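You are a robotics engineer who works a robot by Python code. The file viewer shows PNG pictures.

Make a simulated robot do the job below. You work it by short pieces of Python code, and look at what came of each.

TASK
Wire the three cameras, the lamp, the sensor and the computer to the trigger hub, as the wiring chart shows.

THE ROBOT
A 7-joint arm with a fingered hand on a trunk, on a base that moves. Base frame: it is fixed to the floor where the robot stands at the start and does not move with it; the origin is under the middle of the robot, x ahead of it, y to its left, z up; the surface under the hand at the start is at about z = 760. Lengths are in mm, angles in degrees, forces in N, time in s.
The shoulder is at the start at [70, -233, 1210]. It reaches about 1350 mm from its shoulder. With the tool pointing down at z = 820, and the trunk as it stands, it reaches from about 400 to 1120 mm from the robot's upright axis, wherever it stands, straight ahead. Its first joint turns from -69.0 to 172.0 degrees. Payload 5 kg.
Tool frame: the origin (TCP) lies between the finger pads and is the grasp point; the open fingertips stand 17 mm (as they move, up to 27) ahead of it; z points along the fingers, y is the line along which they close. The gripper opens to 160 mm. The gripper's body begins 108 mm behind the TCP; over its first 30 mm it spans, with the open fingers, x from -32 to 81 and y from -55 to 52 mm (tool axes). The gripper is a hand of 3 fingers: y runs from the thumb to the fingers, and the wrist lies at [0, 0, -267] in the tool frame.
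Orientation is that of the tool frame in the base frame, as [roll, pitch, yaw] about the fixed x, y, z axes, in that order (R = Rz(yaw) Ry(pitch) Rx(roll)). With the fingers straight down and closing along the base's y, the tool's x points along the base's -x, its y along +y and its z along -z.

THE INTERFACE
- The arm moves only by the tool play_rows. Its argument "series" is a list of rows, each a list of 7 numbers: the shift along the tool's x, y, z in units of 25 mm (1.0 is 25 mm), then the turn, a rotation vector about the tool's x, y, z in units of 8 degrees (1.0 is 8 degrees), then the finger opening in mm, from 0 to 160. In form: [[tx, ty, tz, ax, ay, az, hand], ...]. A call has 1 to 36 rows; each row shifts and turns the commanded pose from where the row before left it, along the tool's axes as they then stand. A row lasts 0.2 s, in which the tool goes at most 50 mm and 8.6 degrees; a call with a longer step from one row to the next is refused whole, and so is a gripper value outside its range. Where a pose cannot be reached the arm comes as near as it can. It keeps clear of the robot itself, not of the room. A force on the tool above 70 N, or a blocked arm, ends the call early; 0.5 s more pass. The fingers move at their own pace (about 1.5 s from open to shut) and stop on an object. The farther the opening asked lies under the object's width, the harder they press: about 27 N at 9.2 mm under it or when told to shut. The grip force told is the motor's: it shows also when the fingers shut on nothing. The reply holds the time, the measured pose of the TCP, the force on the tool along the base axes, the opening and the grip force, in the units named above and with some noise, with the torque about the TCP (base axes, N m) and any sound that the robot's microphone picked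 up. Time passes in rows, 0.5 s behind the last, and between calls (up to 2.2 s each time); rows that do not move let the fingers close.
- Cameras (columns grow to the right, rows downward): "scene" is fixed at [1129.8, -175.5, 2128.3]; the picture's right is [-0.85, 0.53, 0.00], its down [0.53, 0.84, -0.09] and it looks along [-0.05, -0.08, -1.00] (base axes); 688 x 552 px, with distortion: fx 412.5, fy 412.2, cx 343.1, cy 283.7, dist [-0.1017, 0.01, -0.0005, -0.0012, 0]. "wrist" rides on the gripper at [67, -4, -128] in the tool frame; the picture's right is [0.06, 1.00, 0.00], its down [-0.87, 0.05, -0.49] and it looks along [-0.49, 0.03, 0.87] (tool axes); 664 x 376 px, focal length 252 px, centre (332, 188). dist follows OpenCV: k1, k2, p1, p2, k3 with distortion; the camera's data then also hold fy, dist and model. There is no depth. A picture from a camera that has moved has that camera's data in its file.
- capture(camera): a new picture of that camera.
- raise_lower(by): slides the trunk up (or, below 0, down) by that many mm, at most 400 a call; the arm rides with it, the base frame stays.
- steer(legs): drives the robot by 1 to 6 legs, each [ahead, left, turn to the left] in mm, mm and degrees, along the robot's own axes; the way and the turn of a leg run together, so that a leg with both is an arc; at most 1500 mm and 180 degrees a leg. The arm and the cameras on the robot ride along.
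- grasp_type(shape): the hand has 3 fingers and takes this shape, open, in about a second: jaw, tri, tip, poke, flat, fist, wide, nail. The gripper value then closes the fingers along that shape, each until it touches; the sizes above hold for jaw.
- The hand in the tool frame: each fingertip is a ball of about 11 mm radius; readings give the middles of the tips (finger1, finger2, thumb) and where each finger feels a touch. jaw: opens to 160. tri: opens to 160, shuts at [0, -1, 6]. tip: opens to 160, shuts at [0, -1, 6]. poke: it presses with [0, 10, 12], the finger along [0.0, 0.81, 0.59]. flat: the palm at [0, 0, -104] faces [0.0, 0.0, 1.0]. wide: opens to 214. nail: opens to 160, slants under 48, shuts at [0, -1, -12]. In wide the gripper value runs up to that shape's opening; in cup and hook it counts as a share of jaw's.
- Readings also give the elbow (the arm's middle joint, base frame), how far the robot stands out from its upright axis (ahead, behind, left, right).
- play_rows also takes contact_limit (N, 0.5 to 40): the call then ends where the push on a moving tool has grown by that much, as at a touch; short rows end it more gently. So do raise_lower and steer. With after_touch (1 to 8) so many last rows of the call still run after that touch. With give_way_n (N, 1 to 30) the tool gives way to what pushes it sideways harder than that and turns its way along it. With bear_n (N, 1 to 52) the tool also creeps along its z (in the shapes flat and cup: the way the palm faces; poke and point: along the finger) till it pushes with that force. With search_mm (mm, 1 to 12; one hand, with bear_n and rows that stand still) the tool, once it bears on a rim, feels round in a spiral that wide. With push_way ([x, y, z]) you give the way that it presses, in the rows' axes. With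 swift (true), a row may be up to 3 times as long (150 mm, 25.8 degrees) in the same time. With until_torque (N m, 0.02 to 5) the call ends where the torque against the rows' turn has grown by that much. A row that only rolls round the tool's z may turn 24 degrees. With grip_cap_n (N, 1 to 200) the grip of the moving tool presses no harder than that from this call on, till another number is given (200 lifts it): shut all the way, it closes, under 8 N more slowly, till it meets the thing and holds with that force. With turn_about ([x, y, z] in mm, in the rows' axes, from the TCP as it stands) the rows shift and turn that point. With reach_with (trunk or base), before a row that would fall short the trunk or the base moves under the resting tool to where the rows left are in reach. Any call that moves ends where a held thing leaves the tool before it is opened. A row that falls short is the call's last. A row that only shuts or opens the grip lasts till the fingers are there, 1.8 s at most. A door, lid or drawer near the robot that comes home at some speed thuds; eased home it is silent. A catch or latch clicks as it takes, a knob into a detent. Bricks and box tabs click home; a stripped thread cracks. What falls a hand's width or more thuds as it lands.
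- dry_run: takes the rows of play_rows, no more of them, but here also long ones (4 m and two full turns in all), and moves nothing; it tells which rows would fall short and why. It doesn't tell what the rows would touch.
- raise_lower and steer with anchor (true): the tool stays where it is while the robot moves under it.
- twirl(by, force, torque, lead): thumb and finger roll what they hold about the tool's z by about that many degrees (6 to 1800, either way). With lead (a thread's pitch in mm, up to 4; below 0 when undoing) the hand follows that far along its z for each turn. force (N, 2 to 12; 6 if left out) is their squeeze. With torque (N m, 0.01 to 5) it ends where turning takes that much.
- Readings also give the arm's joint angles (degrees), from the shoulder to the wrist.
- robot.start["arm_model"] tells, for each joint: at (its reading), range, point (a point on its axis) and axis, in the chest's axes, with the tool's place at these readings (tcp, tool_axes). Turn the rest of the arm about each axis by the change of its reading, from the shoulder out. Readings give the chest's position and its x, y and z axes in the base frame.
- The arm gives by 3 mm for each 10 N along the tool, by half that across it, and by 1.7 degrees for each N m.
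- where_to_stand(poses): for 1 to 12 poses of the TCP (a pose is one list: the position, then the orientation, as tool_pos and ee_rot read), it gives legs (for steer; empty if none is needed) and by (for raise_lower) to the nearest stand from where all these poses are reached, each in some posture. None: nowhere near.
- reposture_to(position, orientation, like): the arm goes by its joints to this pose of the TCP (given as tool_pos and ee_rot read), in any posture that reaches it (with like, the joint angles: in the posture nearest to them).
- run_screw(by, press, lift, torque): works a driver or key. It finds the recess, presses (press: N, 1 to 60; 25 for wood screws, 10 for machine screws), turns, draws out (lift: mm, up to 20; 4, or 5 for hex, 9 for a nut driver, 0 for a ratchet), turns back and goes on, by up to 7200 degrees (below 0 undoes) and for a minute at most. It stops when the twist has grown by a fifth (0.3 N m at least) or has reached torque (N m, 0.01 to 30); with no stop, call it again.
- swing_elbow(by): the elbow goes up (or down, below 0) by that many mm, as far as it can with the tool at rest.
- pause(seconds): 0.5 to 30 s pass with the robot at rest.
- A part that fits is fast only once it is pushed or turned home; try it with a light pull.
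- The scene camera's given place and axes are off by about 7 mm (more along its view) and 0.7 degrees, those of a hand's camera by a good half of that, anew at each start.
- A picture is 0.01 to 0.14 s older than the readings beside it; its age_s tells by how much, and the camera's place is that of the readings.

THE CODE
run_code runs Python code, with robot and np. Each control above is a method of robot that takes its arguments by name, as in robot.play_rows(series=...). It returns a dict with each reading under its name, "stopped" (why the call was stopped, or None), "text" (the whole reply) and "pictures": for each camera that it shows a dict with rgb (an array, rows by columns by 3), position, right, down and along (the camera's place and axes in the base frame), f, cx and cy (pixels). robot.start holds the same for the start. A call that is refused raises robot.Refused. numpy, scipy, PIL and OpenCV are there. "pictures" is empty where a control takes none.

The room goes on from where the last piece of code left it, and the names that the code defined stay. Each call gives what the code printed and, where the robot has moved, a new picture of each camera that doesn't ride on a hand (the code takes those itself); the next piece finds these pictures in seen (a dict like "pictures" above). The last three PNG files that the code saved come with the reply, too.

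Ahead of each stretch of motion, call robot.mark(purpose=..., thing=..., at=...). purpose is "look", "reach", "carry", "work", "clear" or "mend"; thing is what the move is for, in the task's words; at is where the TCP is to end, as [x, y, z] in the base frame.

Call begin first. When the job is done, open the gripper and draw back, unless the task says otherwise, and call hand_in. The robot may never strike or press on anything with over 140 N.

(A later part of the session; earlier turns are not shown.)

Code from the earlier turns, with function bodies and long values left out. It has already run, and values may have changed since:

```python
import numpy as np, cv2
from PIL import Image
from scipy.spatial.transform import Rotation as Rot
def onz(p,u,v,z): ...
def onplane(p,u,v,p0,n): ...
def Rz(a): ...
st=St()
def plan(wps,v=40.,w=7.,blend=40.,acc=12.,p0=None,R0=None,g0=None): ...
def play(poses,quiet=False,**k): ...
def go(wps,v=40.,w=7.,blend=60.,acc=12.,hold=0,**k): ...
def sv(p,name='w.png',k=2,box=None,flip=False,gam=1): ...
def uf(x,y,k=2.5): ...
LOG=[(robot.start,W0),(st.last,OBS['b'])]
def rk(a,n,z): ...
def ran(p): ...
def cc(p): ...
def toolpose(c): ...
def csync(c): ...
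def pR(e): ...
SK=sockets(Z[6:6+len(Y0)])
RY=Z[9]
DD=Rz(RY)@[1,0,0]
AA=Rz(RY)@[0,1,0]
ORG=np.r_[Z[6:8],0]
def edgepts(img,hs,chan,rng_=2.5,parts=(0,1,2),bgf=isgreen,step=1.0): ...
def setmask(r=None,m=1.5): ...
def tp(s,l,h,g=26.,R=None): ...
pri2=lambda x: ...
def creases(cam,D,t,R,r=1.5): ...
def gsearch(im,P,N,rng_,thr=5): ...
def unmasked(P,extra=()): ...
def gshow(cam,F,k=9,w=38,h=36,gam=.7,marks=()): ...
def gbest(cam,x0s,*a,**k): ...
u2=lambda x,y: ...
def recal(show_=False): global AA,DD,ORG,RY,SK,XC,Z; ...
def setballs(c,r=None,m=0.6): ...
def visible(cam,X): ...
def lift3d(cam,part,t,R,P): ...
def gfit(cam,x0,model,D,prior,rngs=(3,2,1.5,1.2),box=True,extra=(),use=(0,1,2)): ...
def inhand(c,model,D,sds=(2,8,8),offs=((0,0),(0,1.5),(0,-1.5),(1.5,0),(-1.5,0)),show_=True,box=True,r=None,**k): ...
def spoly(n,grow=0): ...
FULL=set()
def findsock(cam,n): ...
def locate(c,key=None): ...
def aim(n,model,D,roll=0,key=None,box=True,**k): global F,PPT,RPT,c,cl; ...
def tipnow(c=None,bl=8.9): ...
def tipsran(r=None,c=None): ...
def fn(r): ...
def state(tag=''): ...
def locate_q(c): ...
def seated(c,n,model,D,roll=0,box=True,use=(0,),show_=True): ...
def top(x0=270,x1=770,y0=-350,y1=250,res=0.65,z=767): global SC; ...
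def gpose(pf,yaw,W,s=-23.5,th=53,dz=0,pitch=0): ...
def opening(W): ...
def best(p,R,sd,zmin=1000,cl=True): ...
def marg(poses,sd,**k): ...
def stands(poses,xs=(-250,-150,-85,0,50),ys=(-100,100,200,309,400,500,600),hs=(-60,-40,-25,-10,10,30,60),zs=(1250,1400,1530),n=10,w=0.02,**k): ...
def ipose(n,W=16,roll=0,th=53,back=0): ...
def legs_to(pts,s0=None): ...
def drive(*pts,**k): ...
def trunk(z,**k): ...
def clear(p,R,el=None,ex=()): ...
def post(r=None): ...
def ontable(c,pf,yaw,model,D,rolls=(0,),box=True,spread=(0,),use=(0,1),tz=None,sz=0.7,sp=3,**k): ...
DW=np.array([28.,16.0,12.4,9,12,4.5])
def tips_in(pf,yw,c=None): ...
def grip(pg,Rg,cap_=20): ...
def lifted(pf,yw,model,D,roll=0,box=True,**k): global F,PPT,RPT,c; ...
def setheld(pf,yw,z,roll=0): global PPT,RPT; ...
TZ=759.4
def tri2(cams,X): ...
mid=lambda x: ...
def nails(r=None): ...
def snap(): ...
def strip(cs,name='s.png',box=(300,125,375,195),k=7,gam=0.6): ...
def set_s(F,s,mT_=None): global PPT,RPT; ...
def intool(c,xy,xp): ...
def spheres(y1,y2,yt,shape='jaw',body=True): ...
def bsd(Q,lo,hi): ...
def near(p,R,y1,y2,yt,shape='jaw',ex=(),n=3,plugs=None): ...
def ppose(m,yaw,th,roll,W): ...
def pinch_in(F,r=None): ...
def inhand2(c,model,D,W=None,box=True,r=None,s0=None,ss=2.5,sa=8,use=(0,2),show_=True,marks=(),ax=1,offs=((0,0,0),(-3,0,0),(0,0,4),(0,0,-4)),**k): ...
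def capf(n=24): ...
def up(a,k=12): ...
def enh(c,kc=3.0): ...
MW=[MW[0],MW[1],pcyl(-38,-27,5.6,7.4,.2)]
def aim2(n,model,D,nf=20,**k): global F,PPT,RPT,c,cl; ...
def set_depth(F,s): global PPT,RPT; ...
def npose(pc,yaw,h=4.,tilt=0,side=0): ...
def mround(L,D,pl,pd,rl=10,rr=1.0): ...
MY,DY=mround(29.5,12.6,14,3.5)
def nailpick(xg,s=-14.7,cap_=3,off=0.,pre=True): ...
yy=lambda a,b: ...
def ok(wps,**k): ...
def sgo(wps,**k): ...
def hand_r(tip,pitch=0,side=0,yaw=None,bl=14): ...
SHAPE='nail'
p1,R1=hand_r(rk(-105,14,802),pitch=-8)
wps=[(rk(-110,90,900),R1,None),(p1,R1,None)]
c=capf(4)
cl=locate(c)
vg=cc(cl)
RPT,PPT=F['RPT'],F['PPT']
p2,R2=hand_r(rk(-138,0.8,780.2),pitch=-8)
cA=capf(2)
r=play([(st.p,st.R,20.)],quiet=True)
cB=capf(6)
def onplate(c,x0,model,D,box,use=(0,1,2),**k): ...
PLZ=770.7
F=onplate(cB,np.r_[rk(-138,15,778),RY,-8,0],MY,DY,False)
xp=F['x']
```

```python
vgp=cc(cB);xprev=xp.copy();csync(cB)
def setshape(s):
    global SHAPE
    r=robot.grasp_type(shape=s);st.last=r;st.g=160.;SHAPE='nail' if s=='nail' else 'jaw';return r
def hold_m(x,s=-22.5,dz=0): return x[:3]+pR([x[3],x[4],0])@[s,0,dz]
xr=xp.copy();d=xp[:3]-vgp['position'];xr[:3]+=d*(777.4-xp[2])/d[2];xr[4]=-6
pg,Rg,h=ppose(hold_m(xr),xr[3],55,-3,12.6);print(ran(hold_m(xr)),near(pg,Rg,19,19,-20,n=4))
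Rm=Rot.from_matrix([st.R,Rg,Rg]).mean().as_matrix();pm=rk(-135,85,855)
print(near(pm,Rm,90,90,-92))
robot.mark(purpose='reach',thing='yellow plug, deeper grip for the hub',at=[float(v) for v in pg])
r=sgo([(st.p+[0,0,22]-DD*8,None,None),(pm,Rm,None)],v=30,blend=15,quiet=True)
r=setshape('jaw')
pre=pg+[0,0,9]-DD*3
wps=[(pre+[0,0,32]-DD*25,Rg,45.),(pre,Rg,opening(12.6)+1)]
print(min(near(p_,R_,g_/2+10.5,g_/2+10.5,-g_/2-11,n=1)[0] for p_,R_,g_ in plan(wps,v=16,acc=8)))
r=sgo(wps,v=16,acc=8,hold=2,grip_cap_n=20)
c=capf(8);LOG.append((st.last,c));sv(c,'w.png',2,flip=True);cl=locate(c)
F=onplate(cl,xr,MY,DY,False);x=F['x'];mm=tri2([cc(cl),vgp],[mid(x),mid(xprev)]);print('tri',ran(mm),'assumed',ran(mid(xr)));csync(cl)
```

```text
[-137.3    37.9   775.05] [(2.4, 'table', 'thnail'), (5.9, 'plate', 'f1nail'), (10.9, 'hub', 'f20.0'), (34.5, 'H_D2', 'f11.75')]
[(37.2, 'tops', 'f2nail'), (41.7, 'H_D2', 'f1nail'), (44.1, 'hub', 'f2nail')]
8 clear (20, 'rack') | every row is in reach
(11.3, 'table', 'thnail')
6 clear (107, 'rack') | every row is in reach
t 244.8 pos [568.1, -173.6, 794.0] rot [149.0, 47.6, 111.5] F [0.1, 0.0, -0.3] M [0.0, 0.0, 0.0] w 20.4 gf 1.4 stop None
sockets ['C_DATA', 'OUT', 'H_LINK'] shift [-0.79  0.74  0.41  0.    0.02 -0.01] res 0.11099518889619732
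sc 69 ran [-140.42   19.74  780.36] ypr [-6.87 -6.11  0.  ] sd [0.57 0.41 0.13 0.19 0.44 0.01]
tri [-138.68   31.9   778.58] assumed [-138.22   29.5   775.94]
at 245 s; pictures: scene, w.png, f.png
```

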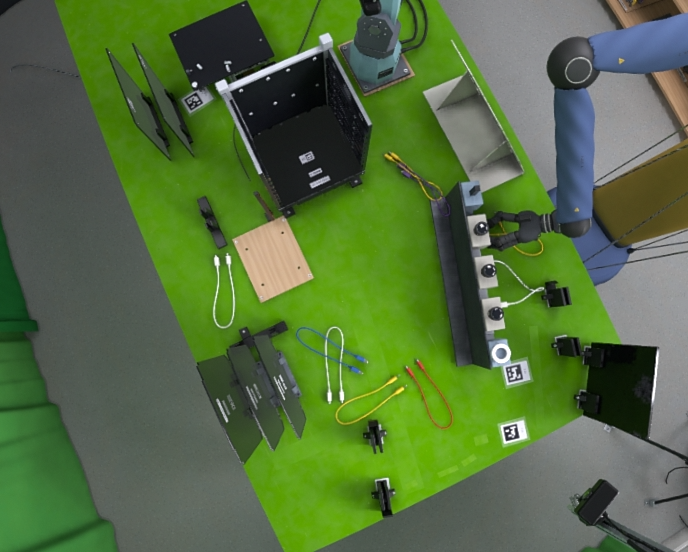

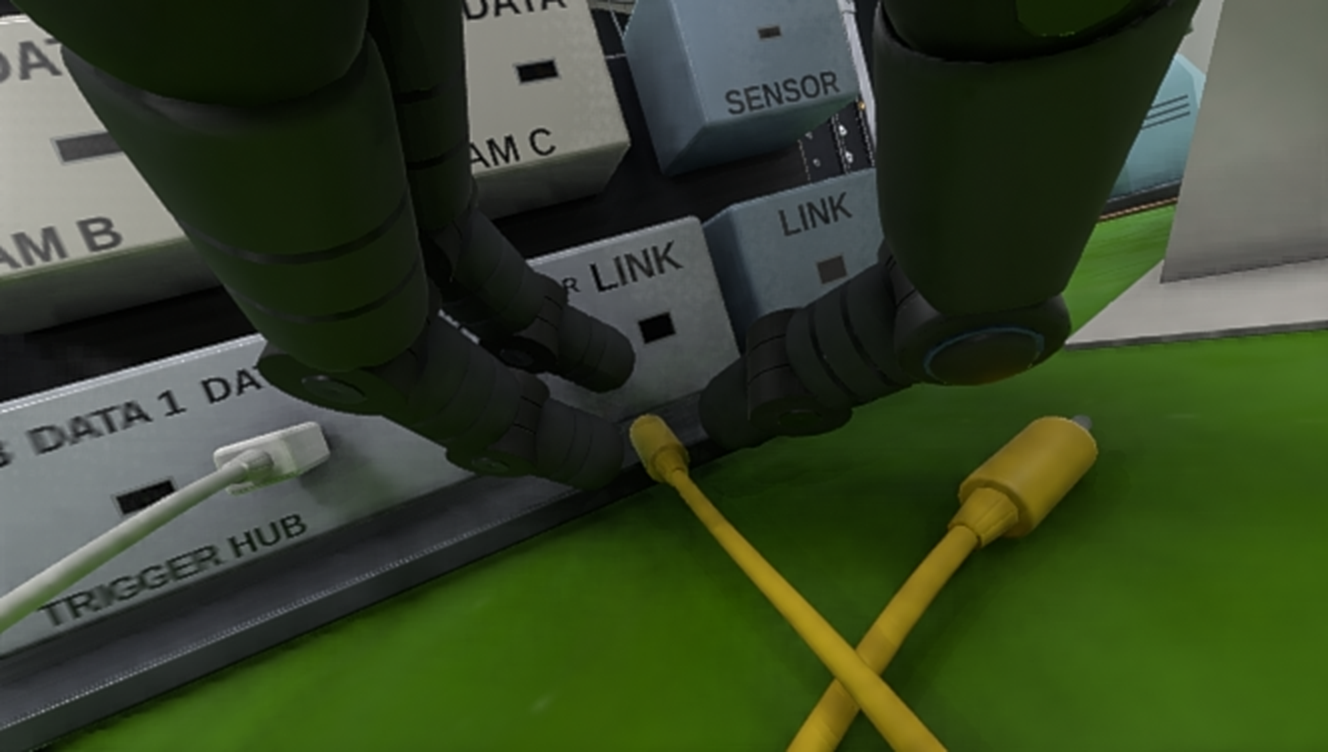

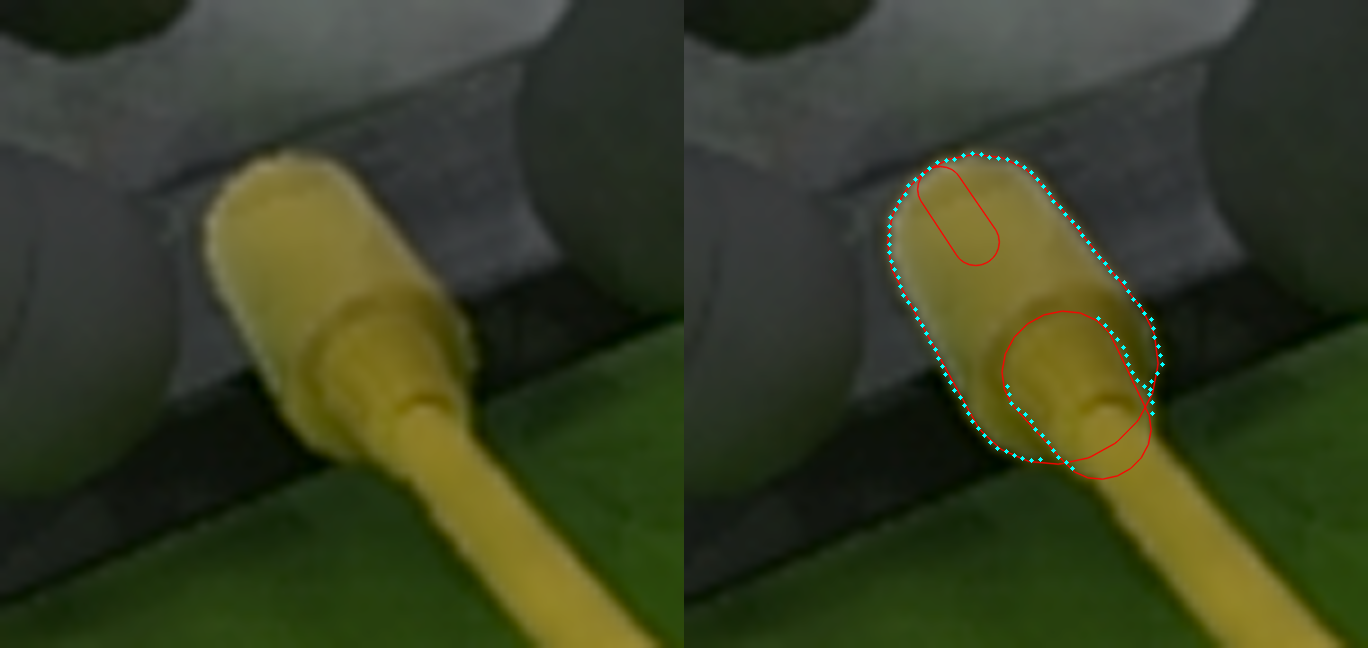

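```python
PLZ=773.3
xr=np.r_[mm+pR([x[3],-5,0])@[14,0,0],x[3],-5,0]
m=hold_m(xr,-22.5,-0.4);pg,Rg,h=ppose(m,xr[3]+2,55,-3,12.6);print(ran(m),near(pg,Rg,19,19,-20,n=2))
def deepgrip(pg,Rg,xr,cap_=14):
    global RPT,PPT
    r=go([(pg+[0,0,2.5],Rg,None),(pg,Rg,None)],v=4,acc=3,blend=1.5,hold=1,quiet=True);print('down',fn(r),r.get('touch'))
    r=play([(st.p,st.R,0.)]*1,grip_cap_n=5,quiet=True);print('light',fn(r),r['finger_force'],r['fingertips'],r.get('touch'))
    c=capf(4);p_,R_=toolpose(locate_q(c));RPT=R_.T@pR(xr[3:]);PPT=R_.T@(xr[:3]-p_);return c
c=deepgrip(pg,Rg,xr)
F=inhand2(locate_q(c),MY,DY,box=False,s0=-22.5,ss=0.7)
```

```text
[-137.67   40.28  777.44] [(4.8, 'table', 'thnail'), (9.0, 'plate', 'thnail')]
down [-0.25 -0.66 -0.6 ] None
light [ 0.02 -0.09  0.74] 3.3 [[15.1, 13.7, 5.9], [-14.4, 10.8, 5.8], [0.3, -14.2, 5.4]] [[10.9, 5.3, 5.2], [-9.0, 9.0, 18.6], [4.0, -5.0, 6.2]]
sc 25 a,n,z [-140.33   17.62  779.97] ypr [-9.54 -5.05  0.  ] sd [0.56 0.39 0.12 0.2  0.45 0.01] moved [0.44 0.07 0.13] [-2.67 -0.05  0.  ]
 touches in plug [[-24.1, 4.9, -1.3], [-20.9, -7.1, -0.6]] balls [[-24.6, 14.3, -1.8], [-6.8, 0.7, 17.5], [-20.8, -17.0, -0.7]]
at 248 s; pictures: scene, f.png
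```

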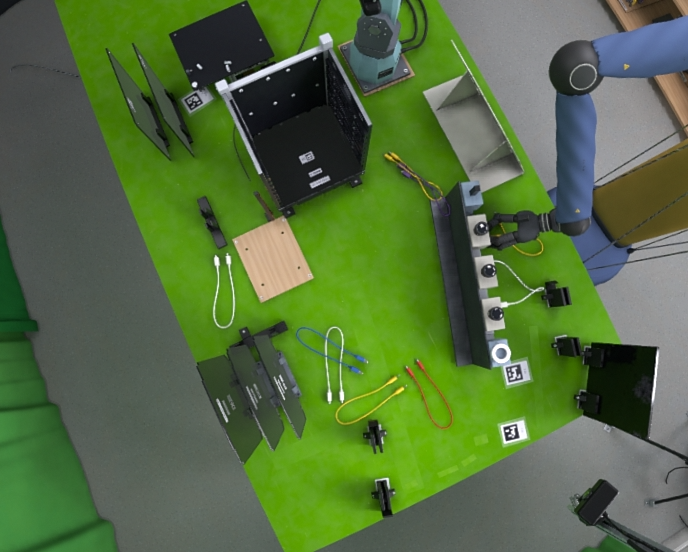

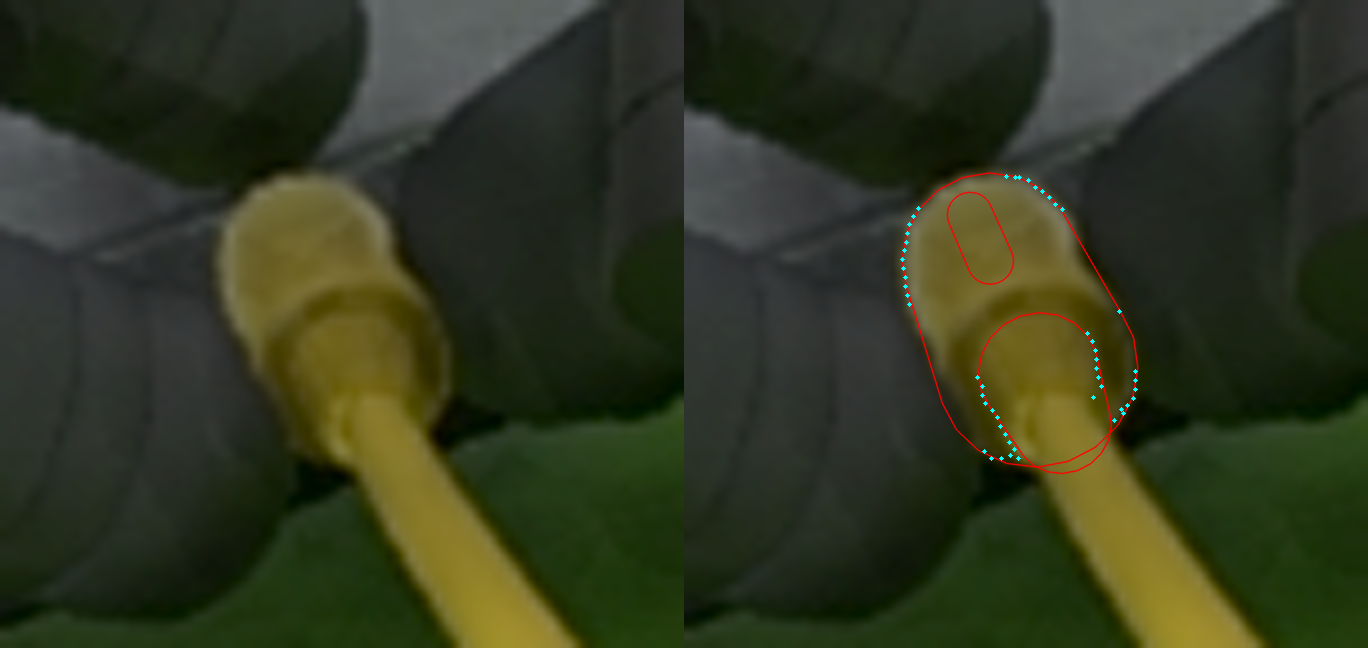

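```python
RPT,PPT=F['RPT'],F['PPT'];csync(locate_q(c));S_=SK['H_T2']
def pathnear(wps,ex=(),shape=None,**k):
    t=np.array(st.last['fingertips']);o=[]
    for p_,R_,g_ in plan(wps,**k):
        ys=(t[0,1],t[1,1],t[2,1]) if g_<1 else (g_/2+10.5,g_/2+10.5,-g_/2-11)
        o+=near(p_,R_,*ys,shape=shape or (SHAPE if g_<48 else 'jaw'),n=3,ex=ex)
    best_={}
    for d,k_,l in sorted(o): best_.setdefault(k_,(d,l))
    return list(best_.items())[:4]
pa,Ra=hand_r(S_-DD*6,side=20)
wps=[(st.p-DD*9+[0,0,8],None,None),hand_r(rk(-125,22,845),side=5)+(None,),hand_r(rk(10,14,848),side=18)+(None,),(pa,Ra,None)]
print(pathnear(wps,v=25,blend=30,ex=('table',)))
print(near(*hand_r(S_+DD*14,side=20),13,8,-14))
robot.mark(purpose='carry',thing='yellow plug to HUB TRIG 2',at=[float(v) for v in pa])
ok(wps,v=25,blend=30)
```

```text
[('holder1', (11.5, 'cam')), ('hub', (16.4, 'f2nail')), ('A_DATA', (17.4, 'f22.0')), ('H_D2', (17.4, 'th0.0'))]
[(-3.0, 'hub', 'f2nail'), (9.7, 'A_DATA', 'f22.0'), (15.1, 'tops', 'f21.25')]
13 clear (12, 'holder1') | every row is in reach
at 248 s; pictures: scene
```

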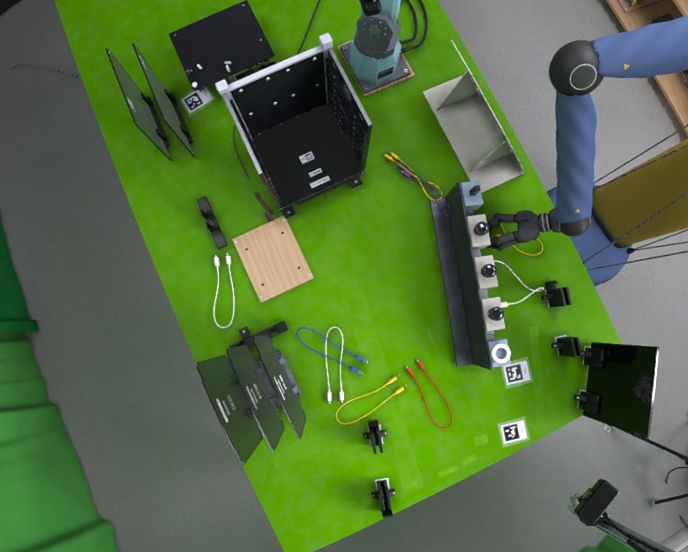

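```python
r=go(wps,v=25,blend=30,acc=8,hold=2,grip_cap_n=10);print(fn(r),r['fingertips'],r.get('touch'));post()
aim2('H_T2',MY,DY,box=False,s0=-22.5,ss=0.7,nf=8)
```

```text
t 252.0 pos [655.3, 23.5, 816.1] rot [130.8, 29.8, 112.1] F [-0.1, -0.2, -0.2] M [0.04, -0.01, -0.02] w 1.9 gf 4.4 stop None
[-0.1   0.22 -0.24] [[14.6, 13.8, 7.2], [-15.2, 6.7, 4.7], [-0.5, -12.8, 4.6]] [[10.9, 7.3, 5.9], None, [5.0, -4.3, 5.3]]
q [68.8, 25.9, -129.9, 96.5, 14.1, -68.4, 75.6] elbow [394.7, -348.9, 1320.9] clear (11, 'holder1')
sockets ['POWER', 'B_TRIG', 'H_LAMP', 'H_D1'] shift [-0.71  0.75 -0.59  0.03  0.02  0.07] res 0.12818931170892256
sc 22 a,n,z [ 83.48  21.26 810.38] ypr [ 3.61  1.39 21.99] sd [0.63 0.26 0.17 0.31 0.41 0.01] moved [ 0.29  1.88 -1.16] [ 3.51  1.47 -0.  ]
 touches in plug [[-23.2, 6.1, -1.0], [-22.7, -6.9, -0.4]] balls [[-22.9, 13.6, -2.2], [-9.2, -5.0, 18.2], [-21.9, -17.0, 1.0]]
tip minus socket (a,n,z) [ 4.25  7.29 -1.27]
at 257 s; pictures: scene, w.png, f.png
```

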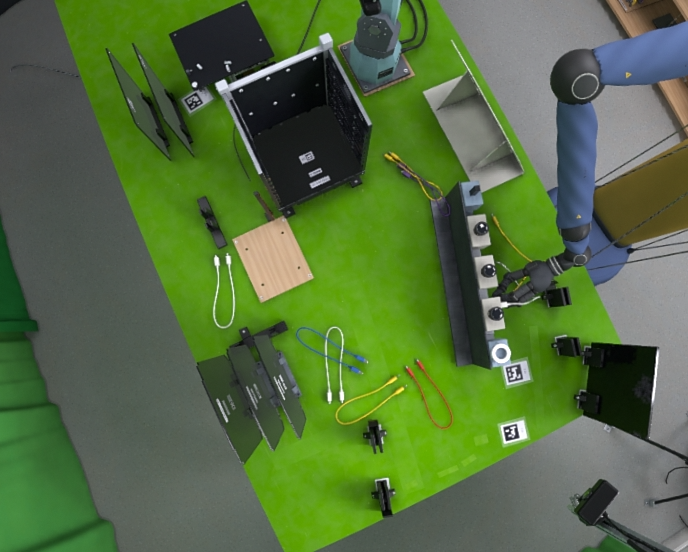

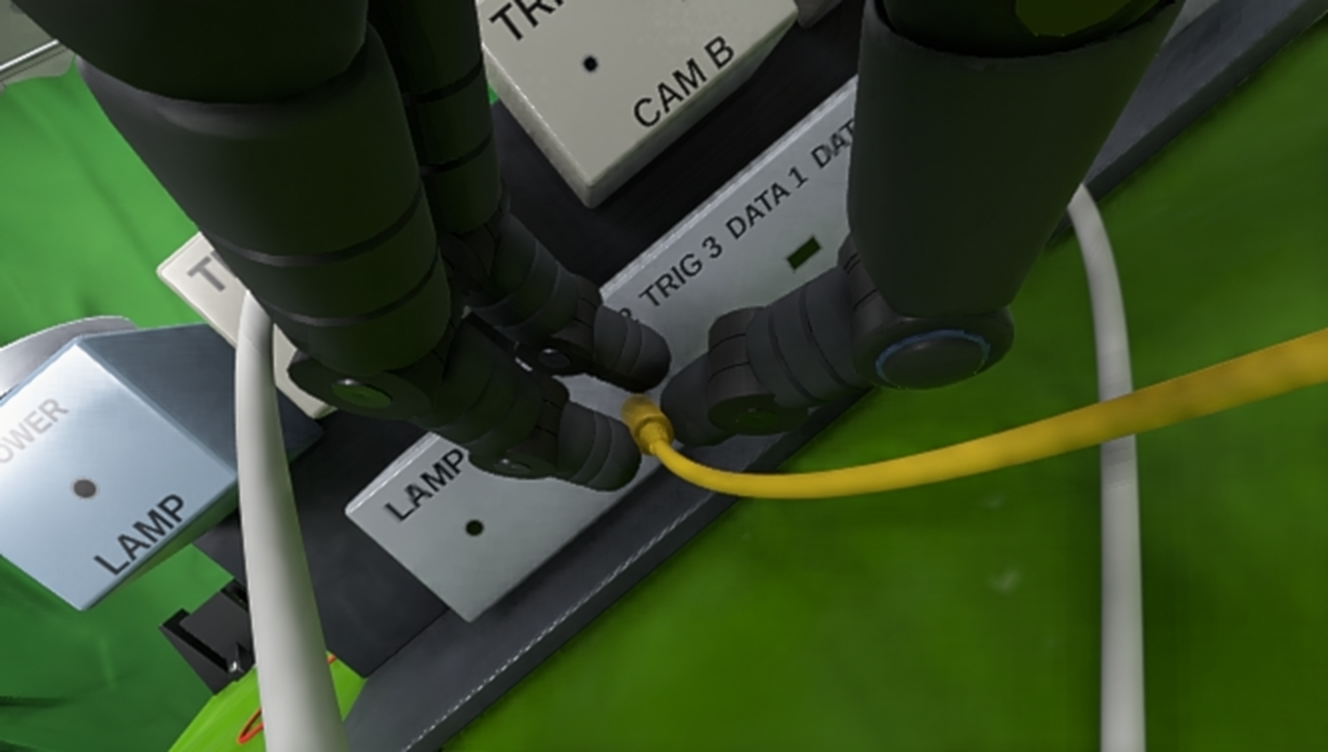

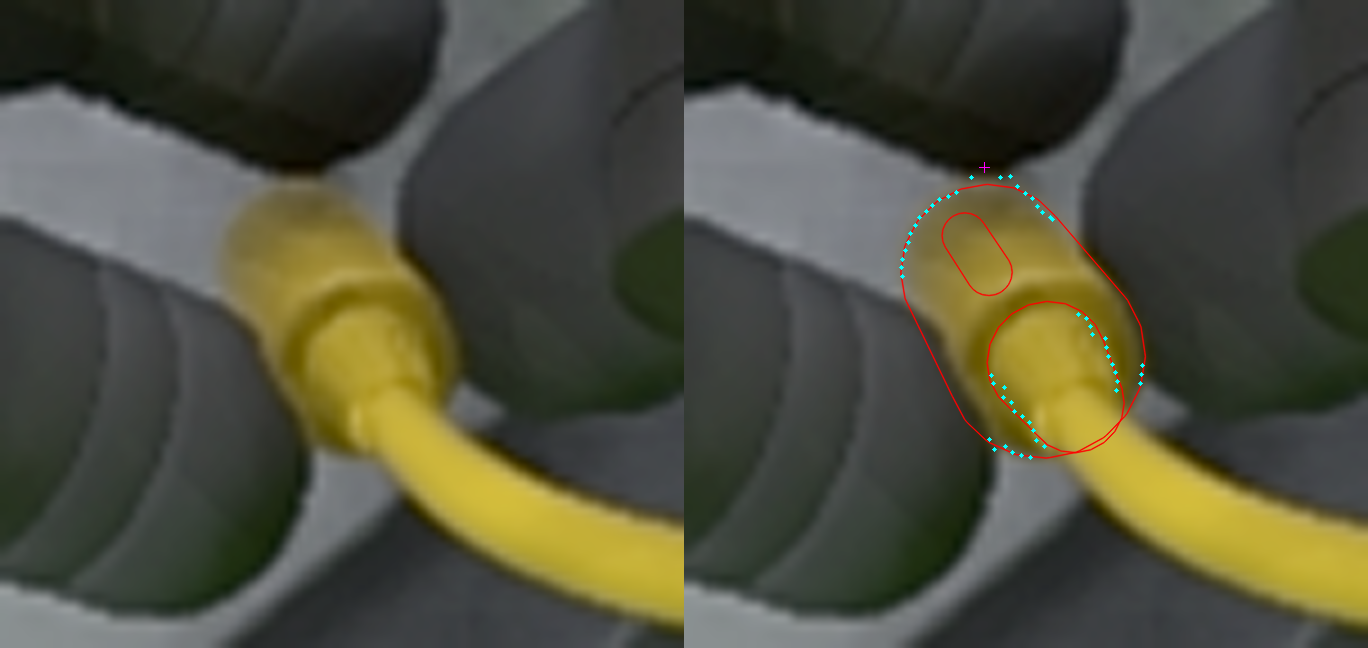

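```python
def cur_side():
    t=np.array(st.last['fingertips']);l=st.R@(t[0]-t[2]);return np.degrees(np.arctan2(l[2],l@AA))
p1,R1=hand_r(S_-DD*3,side=20)
robot.mark(purpose='work',thing='yellow plug into HUB TRIG 2',at=[float(v) for v in hand_r(S_+DD*14,side=20)[0]])
r=go([(p1,R1,None)],v=5,w=3,acc=3,hold=1,quiet=True);print(r['time_s'],fn(r),r['finger_force'],r['fingertips'],r.get('touch'))
aim2('H_T2',MY,DY,box=False,s0=-22.5,ss=0.7,nf=2,offs=((0,0,0),))
```

```text
258.1 [-0.34 -0.7   0.  ] 4.4 [[14.6, 13.8, 7.2], [-15.2, 6.7, 4.7], [-0.1, -11.9, 4.7]] [[11.2, 6.3, 5.5], None, [5.5, -4.0, 6.5]]
sockets ['POWER', 'B_TRIG', 'H_LAMP', 'H_D1'] shift [-1.42 -0.9  -1.77  0.07 -0.02  0.08] res 0.14470405194430214
sc 22 a,n,z [ 79.31  17.1  811.48] ypr [-0.62 -0.09 25.7 ] sd [0.63 0.29 0.17 0.35 0.4  0.01] moved [-0.14 -0.37  0.16] [-0.77 -0.05 -0.  ]
 touches in plug [[-23.8, 5.3, -1.3], [-21.8, -6.3, -1.4]] balls [[-23.0, 13.7, -2.2], [-8.9, -4.7, 18.1], [-21.5, -15.8, 1.0]]
tip minus socket (a,n,z) [-0.96  3.1   0.2 ]
at 258 s; pictures: scene, w.png, f.png
```

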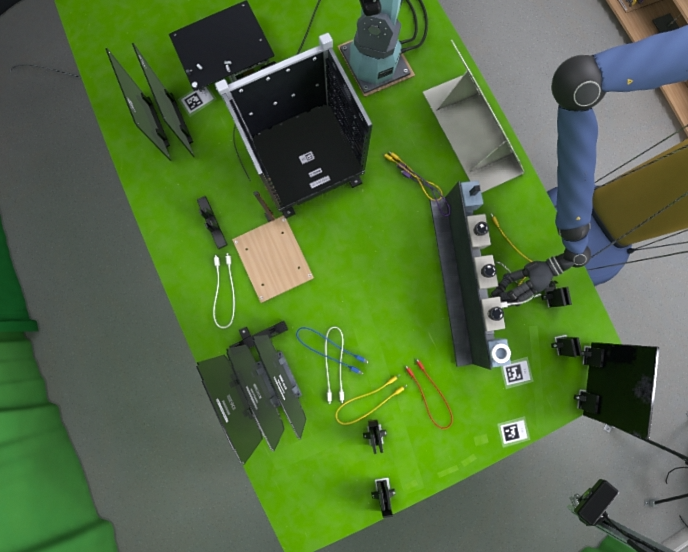

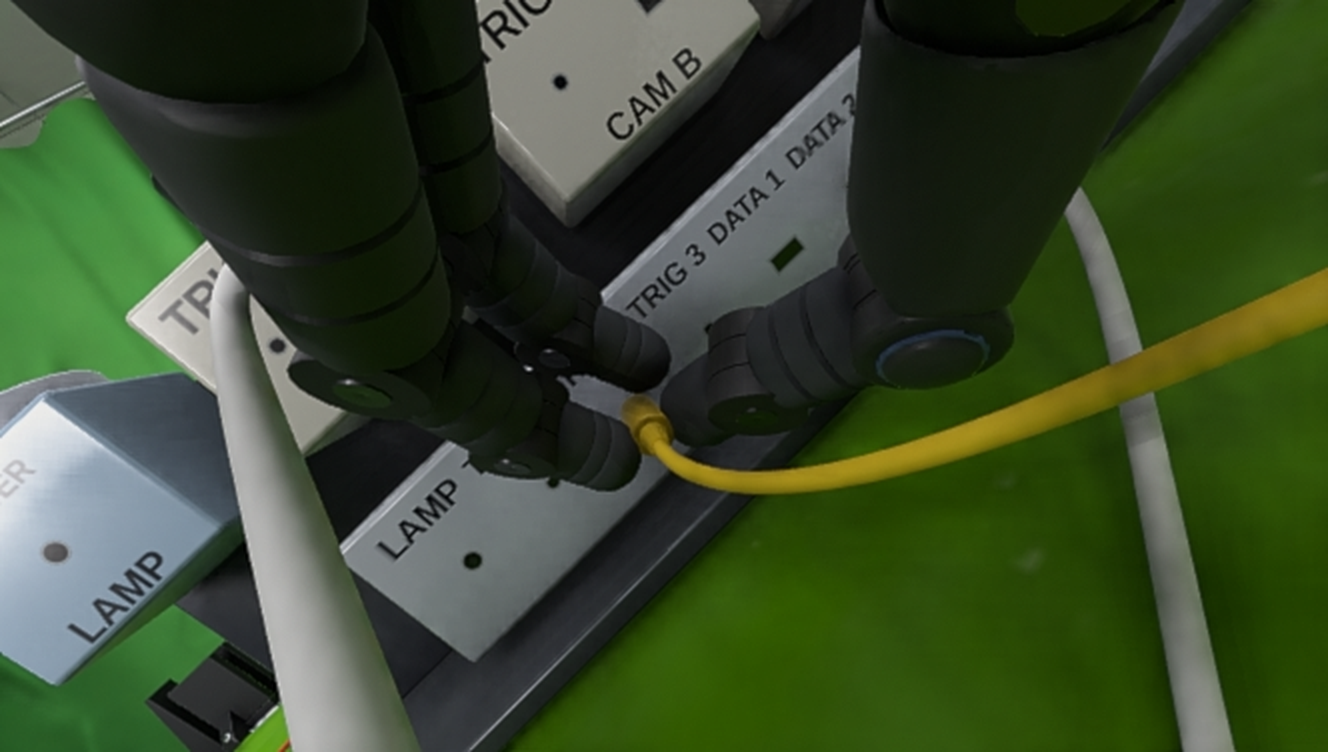

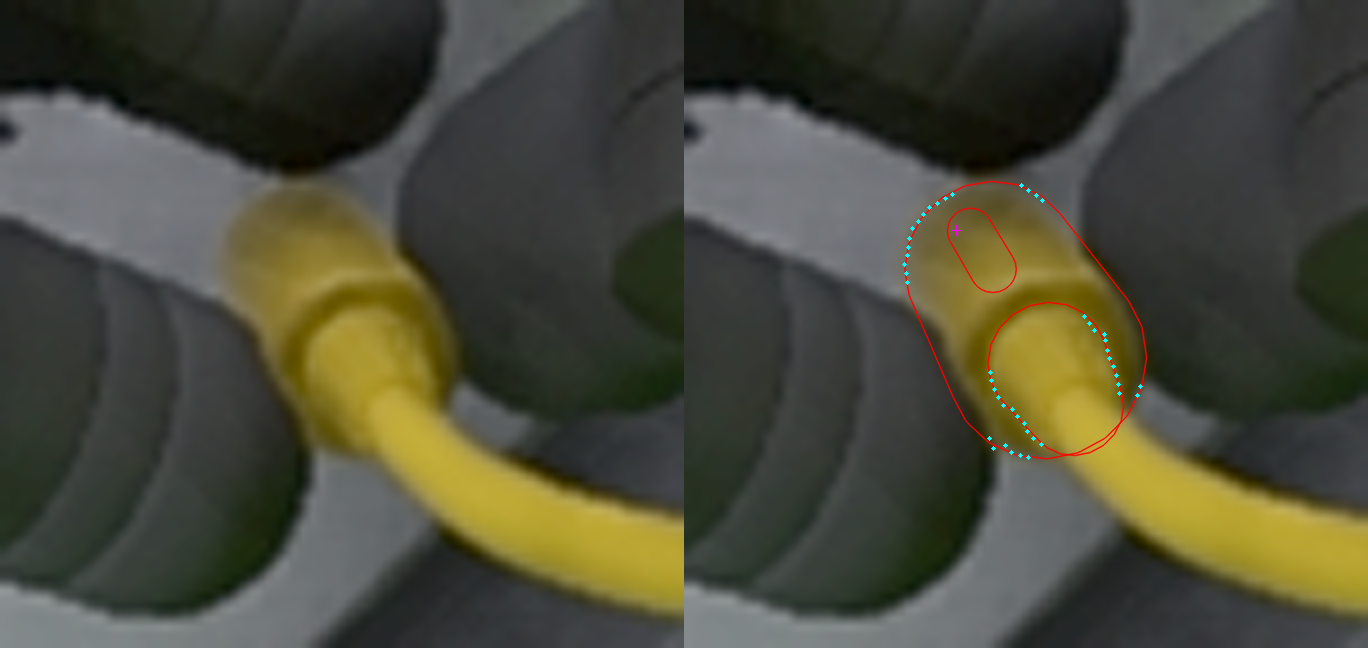

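```python
def align(tip,bl,ax_=None):
    ax=st.R@RPT[:,0];t=DD if ax_ is None else ax_;v=np.cross(ax,t);R=Rot.from_rotvec(v/max(np.linalg.norm(v),1e-9)*np.arcsin(np.linalg.norm(v))).as_matrix()@st.R
    return np.array(tip)-t*bl-R@PPT,R
p1,R1=align(S_-DD*2+AA*-0.15,14);p2,R2=align(S_+DD*7+AA*-0.15,14)
r=go([(p1,R1,None),(p2,R2,None)],v=1.5,acc=1.5,blend=0.7,hold=2,contact_limit=3.5,grip_cap_n=12,quiet=True);print(fn(r),r['finger_force'],r['fingertips'],r.get('touch'))
cl=state();print('tip if not slipped',ran(tipnow(cl,14))-ran(S_),tipsran(c=cl)[1]);c=capf(2);strip([LOG[-1][1],c],k=9)
```

```text
time_s: 260.6
tool_pos: [665.5, 14.8, 815.0]
ee_rot: [127.0, 28.1, 107.3]
wrist_force: [-2.3, 0.9, -0.7]
mean force: [-3.51, 1.11, -0.44]
moment: [0.04, -0.02, 0.01]
width: 0.0
finger_force: 10.6
shape: jaw
fingertips: [[14.6, 13.8, 7.2], [-15.2, 3.8, 3.5], [0.2, -10.8, 4.9]]
touch: [[10.5, 7.6, 6.5], -, [3.5, -3.0, 5.9]]
joint angles: [68.8, 24.9, -132.1, 94.6, 20.0, -69.2, 76.7]
elbow: [395.4, -340.9, 1317.7]
joints allow a turn about the tool's z of: [210.0, -290.0]
trunk travel left (down, up): [-921.0, 19.0]
robot x, y, heading: [-151.3, 103.6, -0.1]
stands out: [840.0, 280.0, 280.0, 547.0]
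chest position: [-142.6, 98.3, 1529.8]
chest axes: [[1.0, -0.0012, -0.0044], [0.0012, 1.0, 0.0031], [0.0044, -0.0031, 1.0]]
stopped in row 9: the force on the tool changed by as much as was asked; the commanded pose now lies on the row's line, as far along as the tool got
[-0.42  3.66 -0.44] 10.6 [[14.6, 13.8, 7.2], [-15.2, 3.8, 3.5], [0.2, -10.8, 4.9]] [[10.5, 7.6, 6.5], None, [3.5, -3.0, 5.9]]
 F(a,n,z) [-0.42  3.66 -0.44] tcp [ 72.08  30.41 815.83] cmd [ 72.22  31.21 815.  ] stopped in row 9: the force on the tool changed by as much as was asked; the commanded pose now lies on the row's line, as far along as the tool got
tip if not slipped [-0.07 -6.46 -0.38] [ 65.68  18.01 823.78]
at 261 s; pictures: scene, s.png
```

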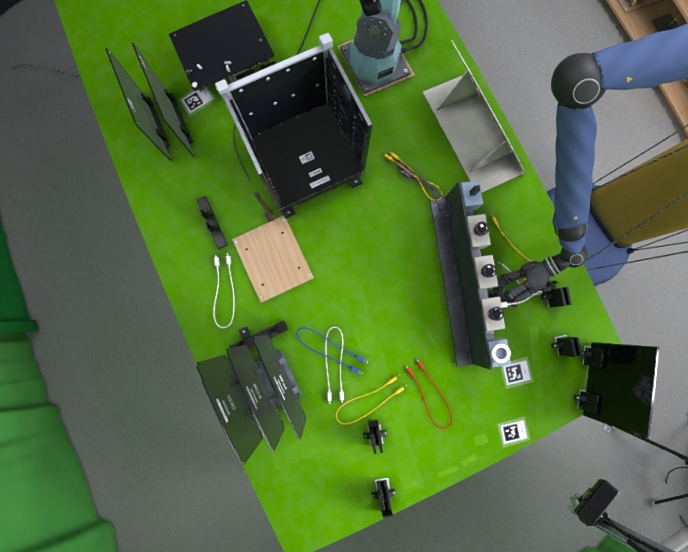

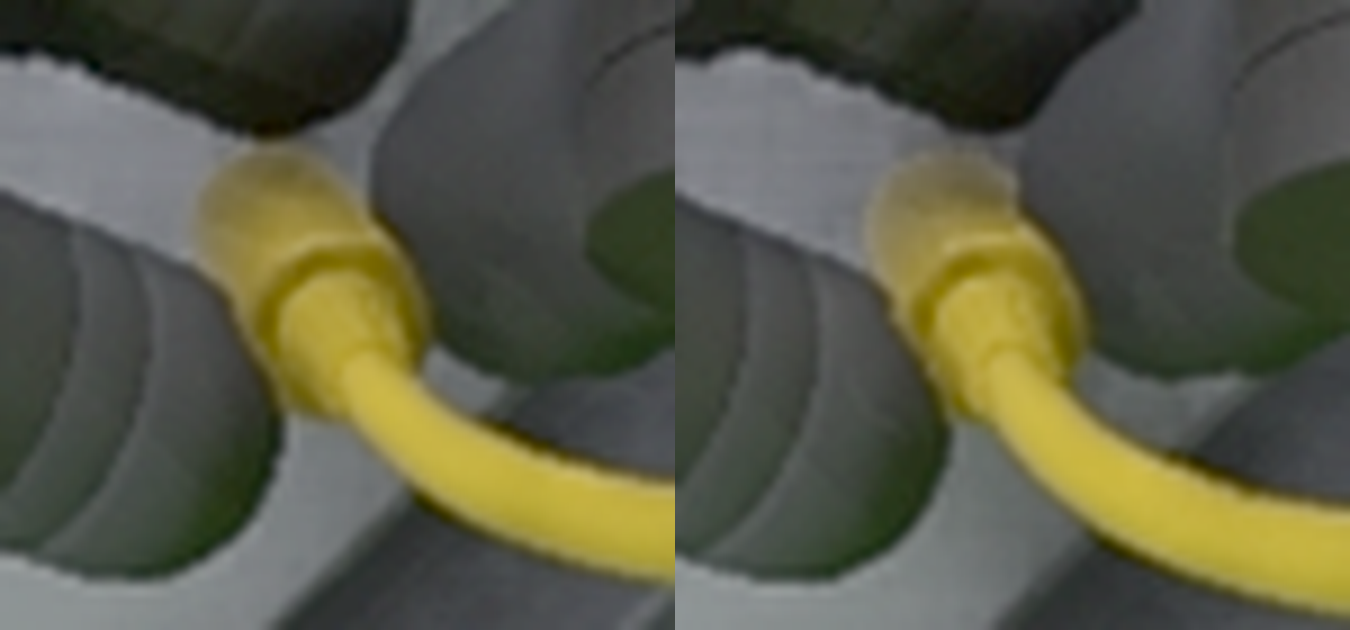

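```python
st.p,st.R=p2.copy(),R2
def pstep(d,bl,cap_=None,v=2.,**k):
    kw={} if cap_ is None else dict(grip_cap_n=cap_)
    r=go([(st.p+DD*d,None,None)],v=v,acc=v,hold=2,quiet=True,**kw,**k);c=capf(3);cl=locate_q(c)
    print('t',r['time_s'],'F',fn(r).round(1),'gf',r['finger_force'],'depth',(ran(tipnow(cl,bl))-ran(S_)).round(1),'f2',tipsran(c=cl)[1].round(1),r.get('touch'),r.get('heard'));return c
cs=[pstep(7,14,22)]
if fn(st.last)[1]<20: cs.append(pstep(4,14))
if fn(st.last)[1]<16: cs.append(pstep(4,14))
strip(cs,k=7)
```

```text
t 262.1 F [-1.   7.3 -1.3] gf 22.3 depth [  0.  -10.3  -0.5] f2 [ 64.   15.5 821.8] [[12.0, 8.0, 5.9], None, [2.3, -2.2, 5.3]] None
t 263.0 F [-0.5 11.9 -0.7] gf 21.7 depth [ -0.2 -12.7  -1.2] f2 [ 63.7  13.1 821.1] [[11.6, 8.1, 6.6], None, [2.1, -1.8, 3.7]] None
t 264.0 F [-1.7 13.1 -0.1] gf 22.1 depth [ -0.  -16.3  -1. ] f2 [ 63.3  10.  822.1] [[11.7, 7.7, 6.4], None, [1.7, -1.6, 5.2]] snap
at 264 s; pictures: scene, s.png
```

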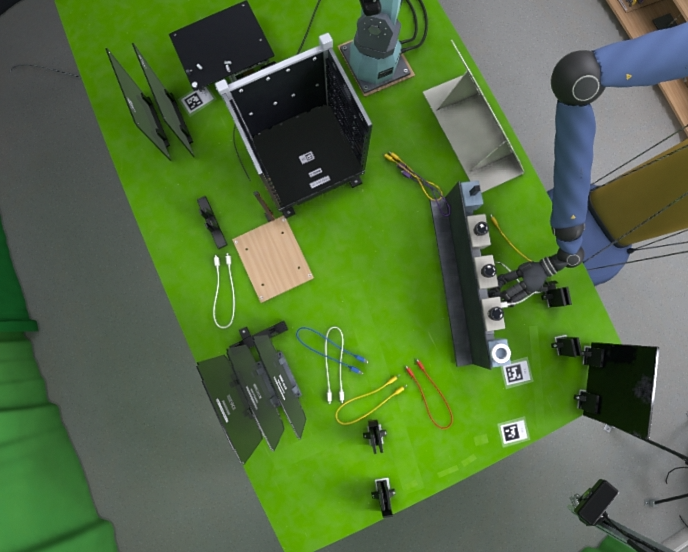

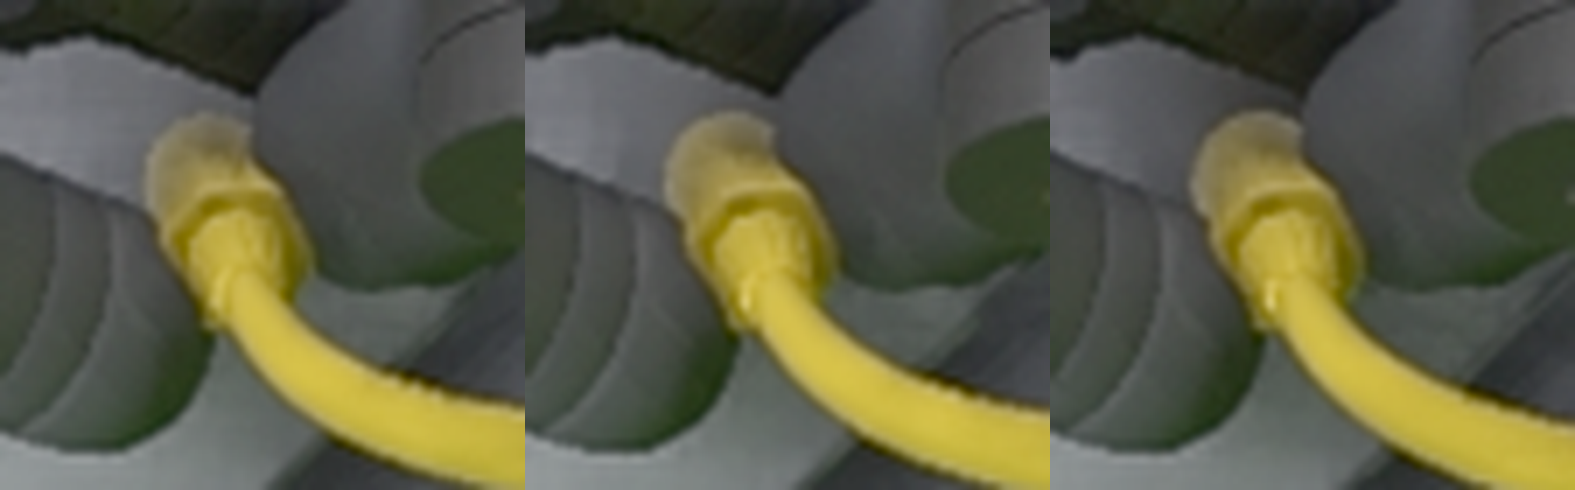

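```python
print([(i,r_['time_s'],r_.get('heard')) for i,(r_,c_) in enumerate(LOG) if r_.get('heard')])
cs.append(pstep(-7.5,14,v=4))
strip(cs[-2:],k=8)
```

```text
[(51, 179.8, 'thud')]
t 264.9 F [-2.2 -0.5 -1.1] gf 22.2 depth [ -0.4 -15.6  -0.7] f2 [ 63.1  10.3 822. ] [[11.8, 7.8, 6.2], None, [2.1, -2.2, 4.9]] None
at 265 s; pictures: scene, s.png
```

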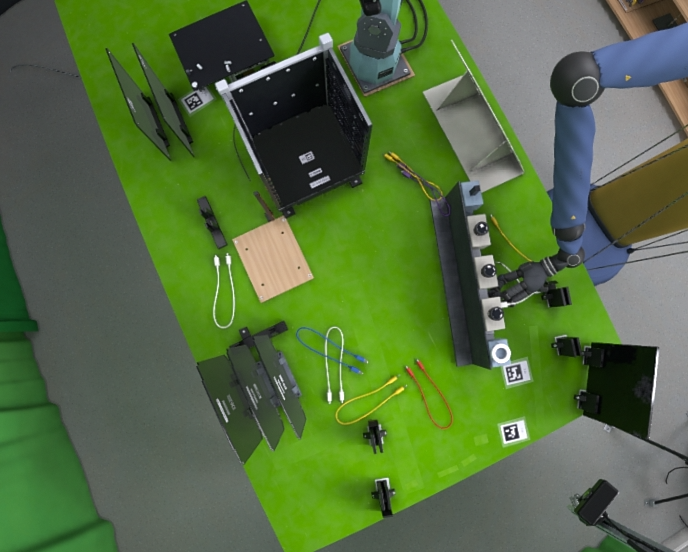

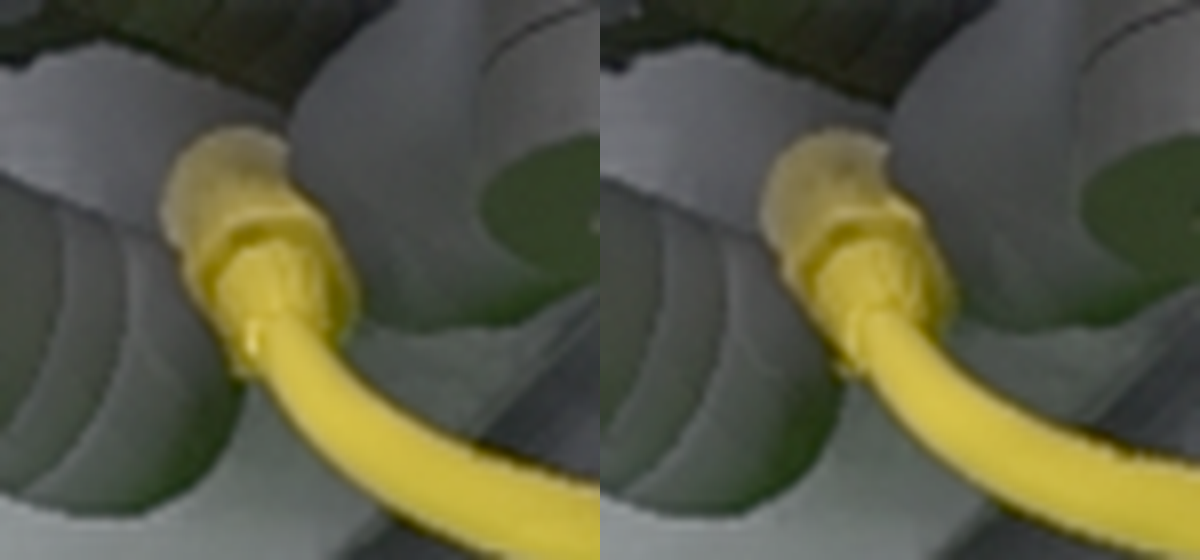

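```python
cs.append(pstep(-2.0,14,v=2));FULL.add('H_T2')
def release(g=24.,back=1.5):
    r=play([(st.p+DD*back,st.R,g)],quiet=True);print('release',fn(r),r.get('touch'),r.get('heard'));return r
robot.mark(purpose='clear',thing='yellow plug in HUB TRIG 2',at=[float(v) for v in st.p-DD*25+[0,0,30]])
release(22.,0.5)
pg,Rg,h=ppose(SK['H_D2']-DD*27+[0,0,0],RY,56,0,16);pre=pg+[0,0,16]-DD*6
wps=[(st.p-DD*14+[0,0,22]-AA*10,st.R,24.),(pre+[0,0,26]-DD*5+AA*20,Rg,24.),(pre,Rg,opening(16)+1)]
print(pathnear(wps,v=25,blend=25))
robot.mark(purpose='reach',thing='white plug in HUB DATA 2',at=[float(v) for v in pg])
r=sgo(wps,v=25,blend=25,acc=8,hold=2)
c=capf(4);LOG.append((st.last,c));sv(c,'w.png',2,flip=True);cl=locate(c);csync(cl)
F=seated(c,'H_T2',MY,DY,box=False,use=(0,2));Image.open('f.png').save('f2.png')
F=seated(c,'H_D2',MW,DW,use=(0,2))
```

```text
t 265.6 F [-1.5 -4.4 -1.7] gf 21.8 depth [ -0.6 -15.3  -0.4] f2 [ 62.9  10.7 822.2] [[11.5, 7.6, 7.3], None, [2.4, -2.1, 4.6]] None
release [-1.    4.92 -1.6 ] [None, [-20.5, 15.4, 16.5], None] None
[('hub', (1.3, 'f2nail')), ('H_T2', (4.1, 'f10.0')), ('H_D2', (6.1, 'thnail')), ('A_DATA', (8.2, 'f22.0'))]
9 clear (18, 'holder1') | every row is in reach
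t 270.4 pos [616.5, -89.2, 834.9] rot [146.7, 48.3, 117.5] F [0.4, 0.8, -0.9] M [0.0, -0.04, 0.03] w 22.2 gf 0.1 stop None
sockets ['B_DATA', 'C_TRIG', 'C_DATA', 'H_T1', 'H_T3', 'PC'] shift [-1.04  0.07  0.4   0.   -0.    0.08] res 0.07682233837800823
H_T2 sc 104 offset a,n,z [ 1.53 -2.85 -0.54] [-0.35  0.88  2.14] sd [0.61 0.09 0.13]
H_D2 sc 87 offset a,n,z [0.38 5.18 0.24] [-1.96  0.25  1.86] sd [0.55 0.28 0.15]
at 271 s; pictures: scene, w.png, f2.png, f.png
```

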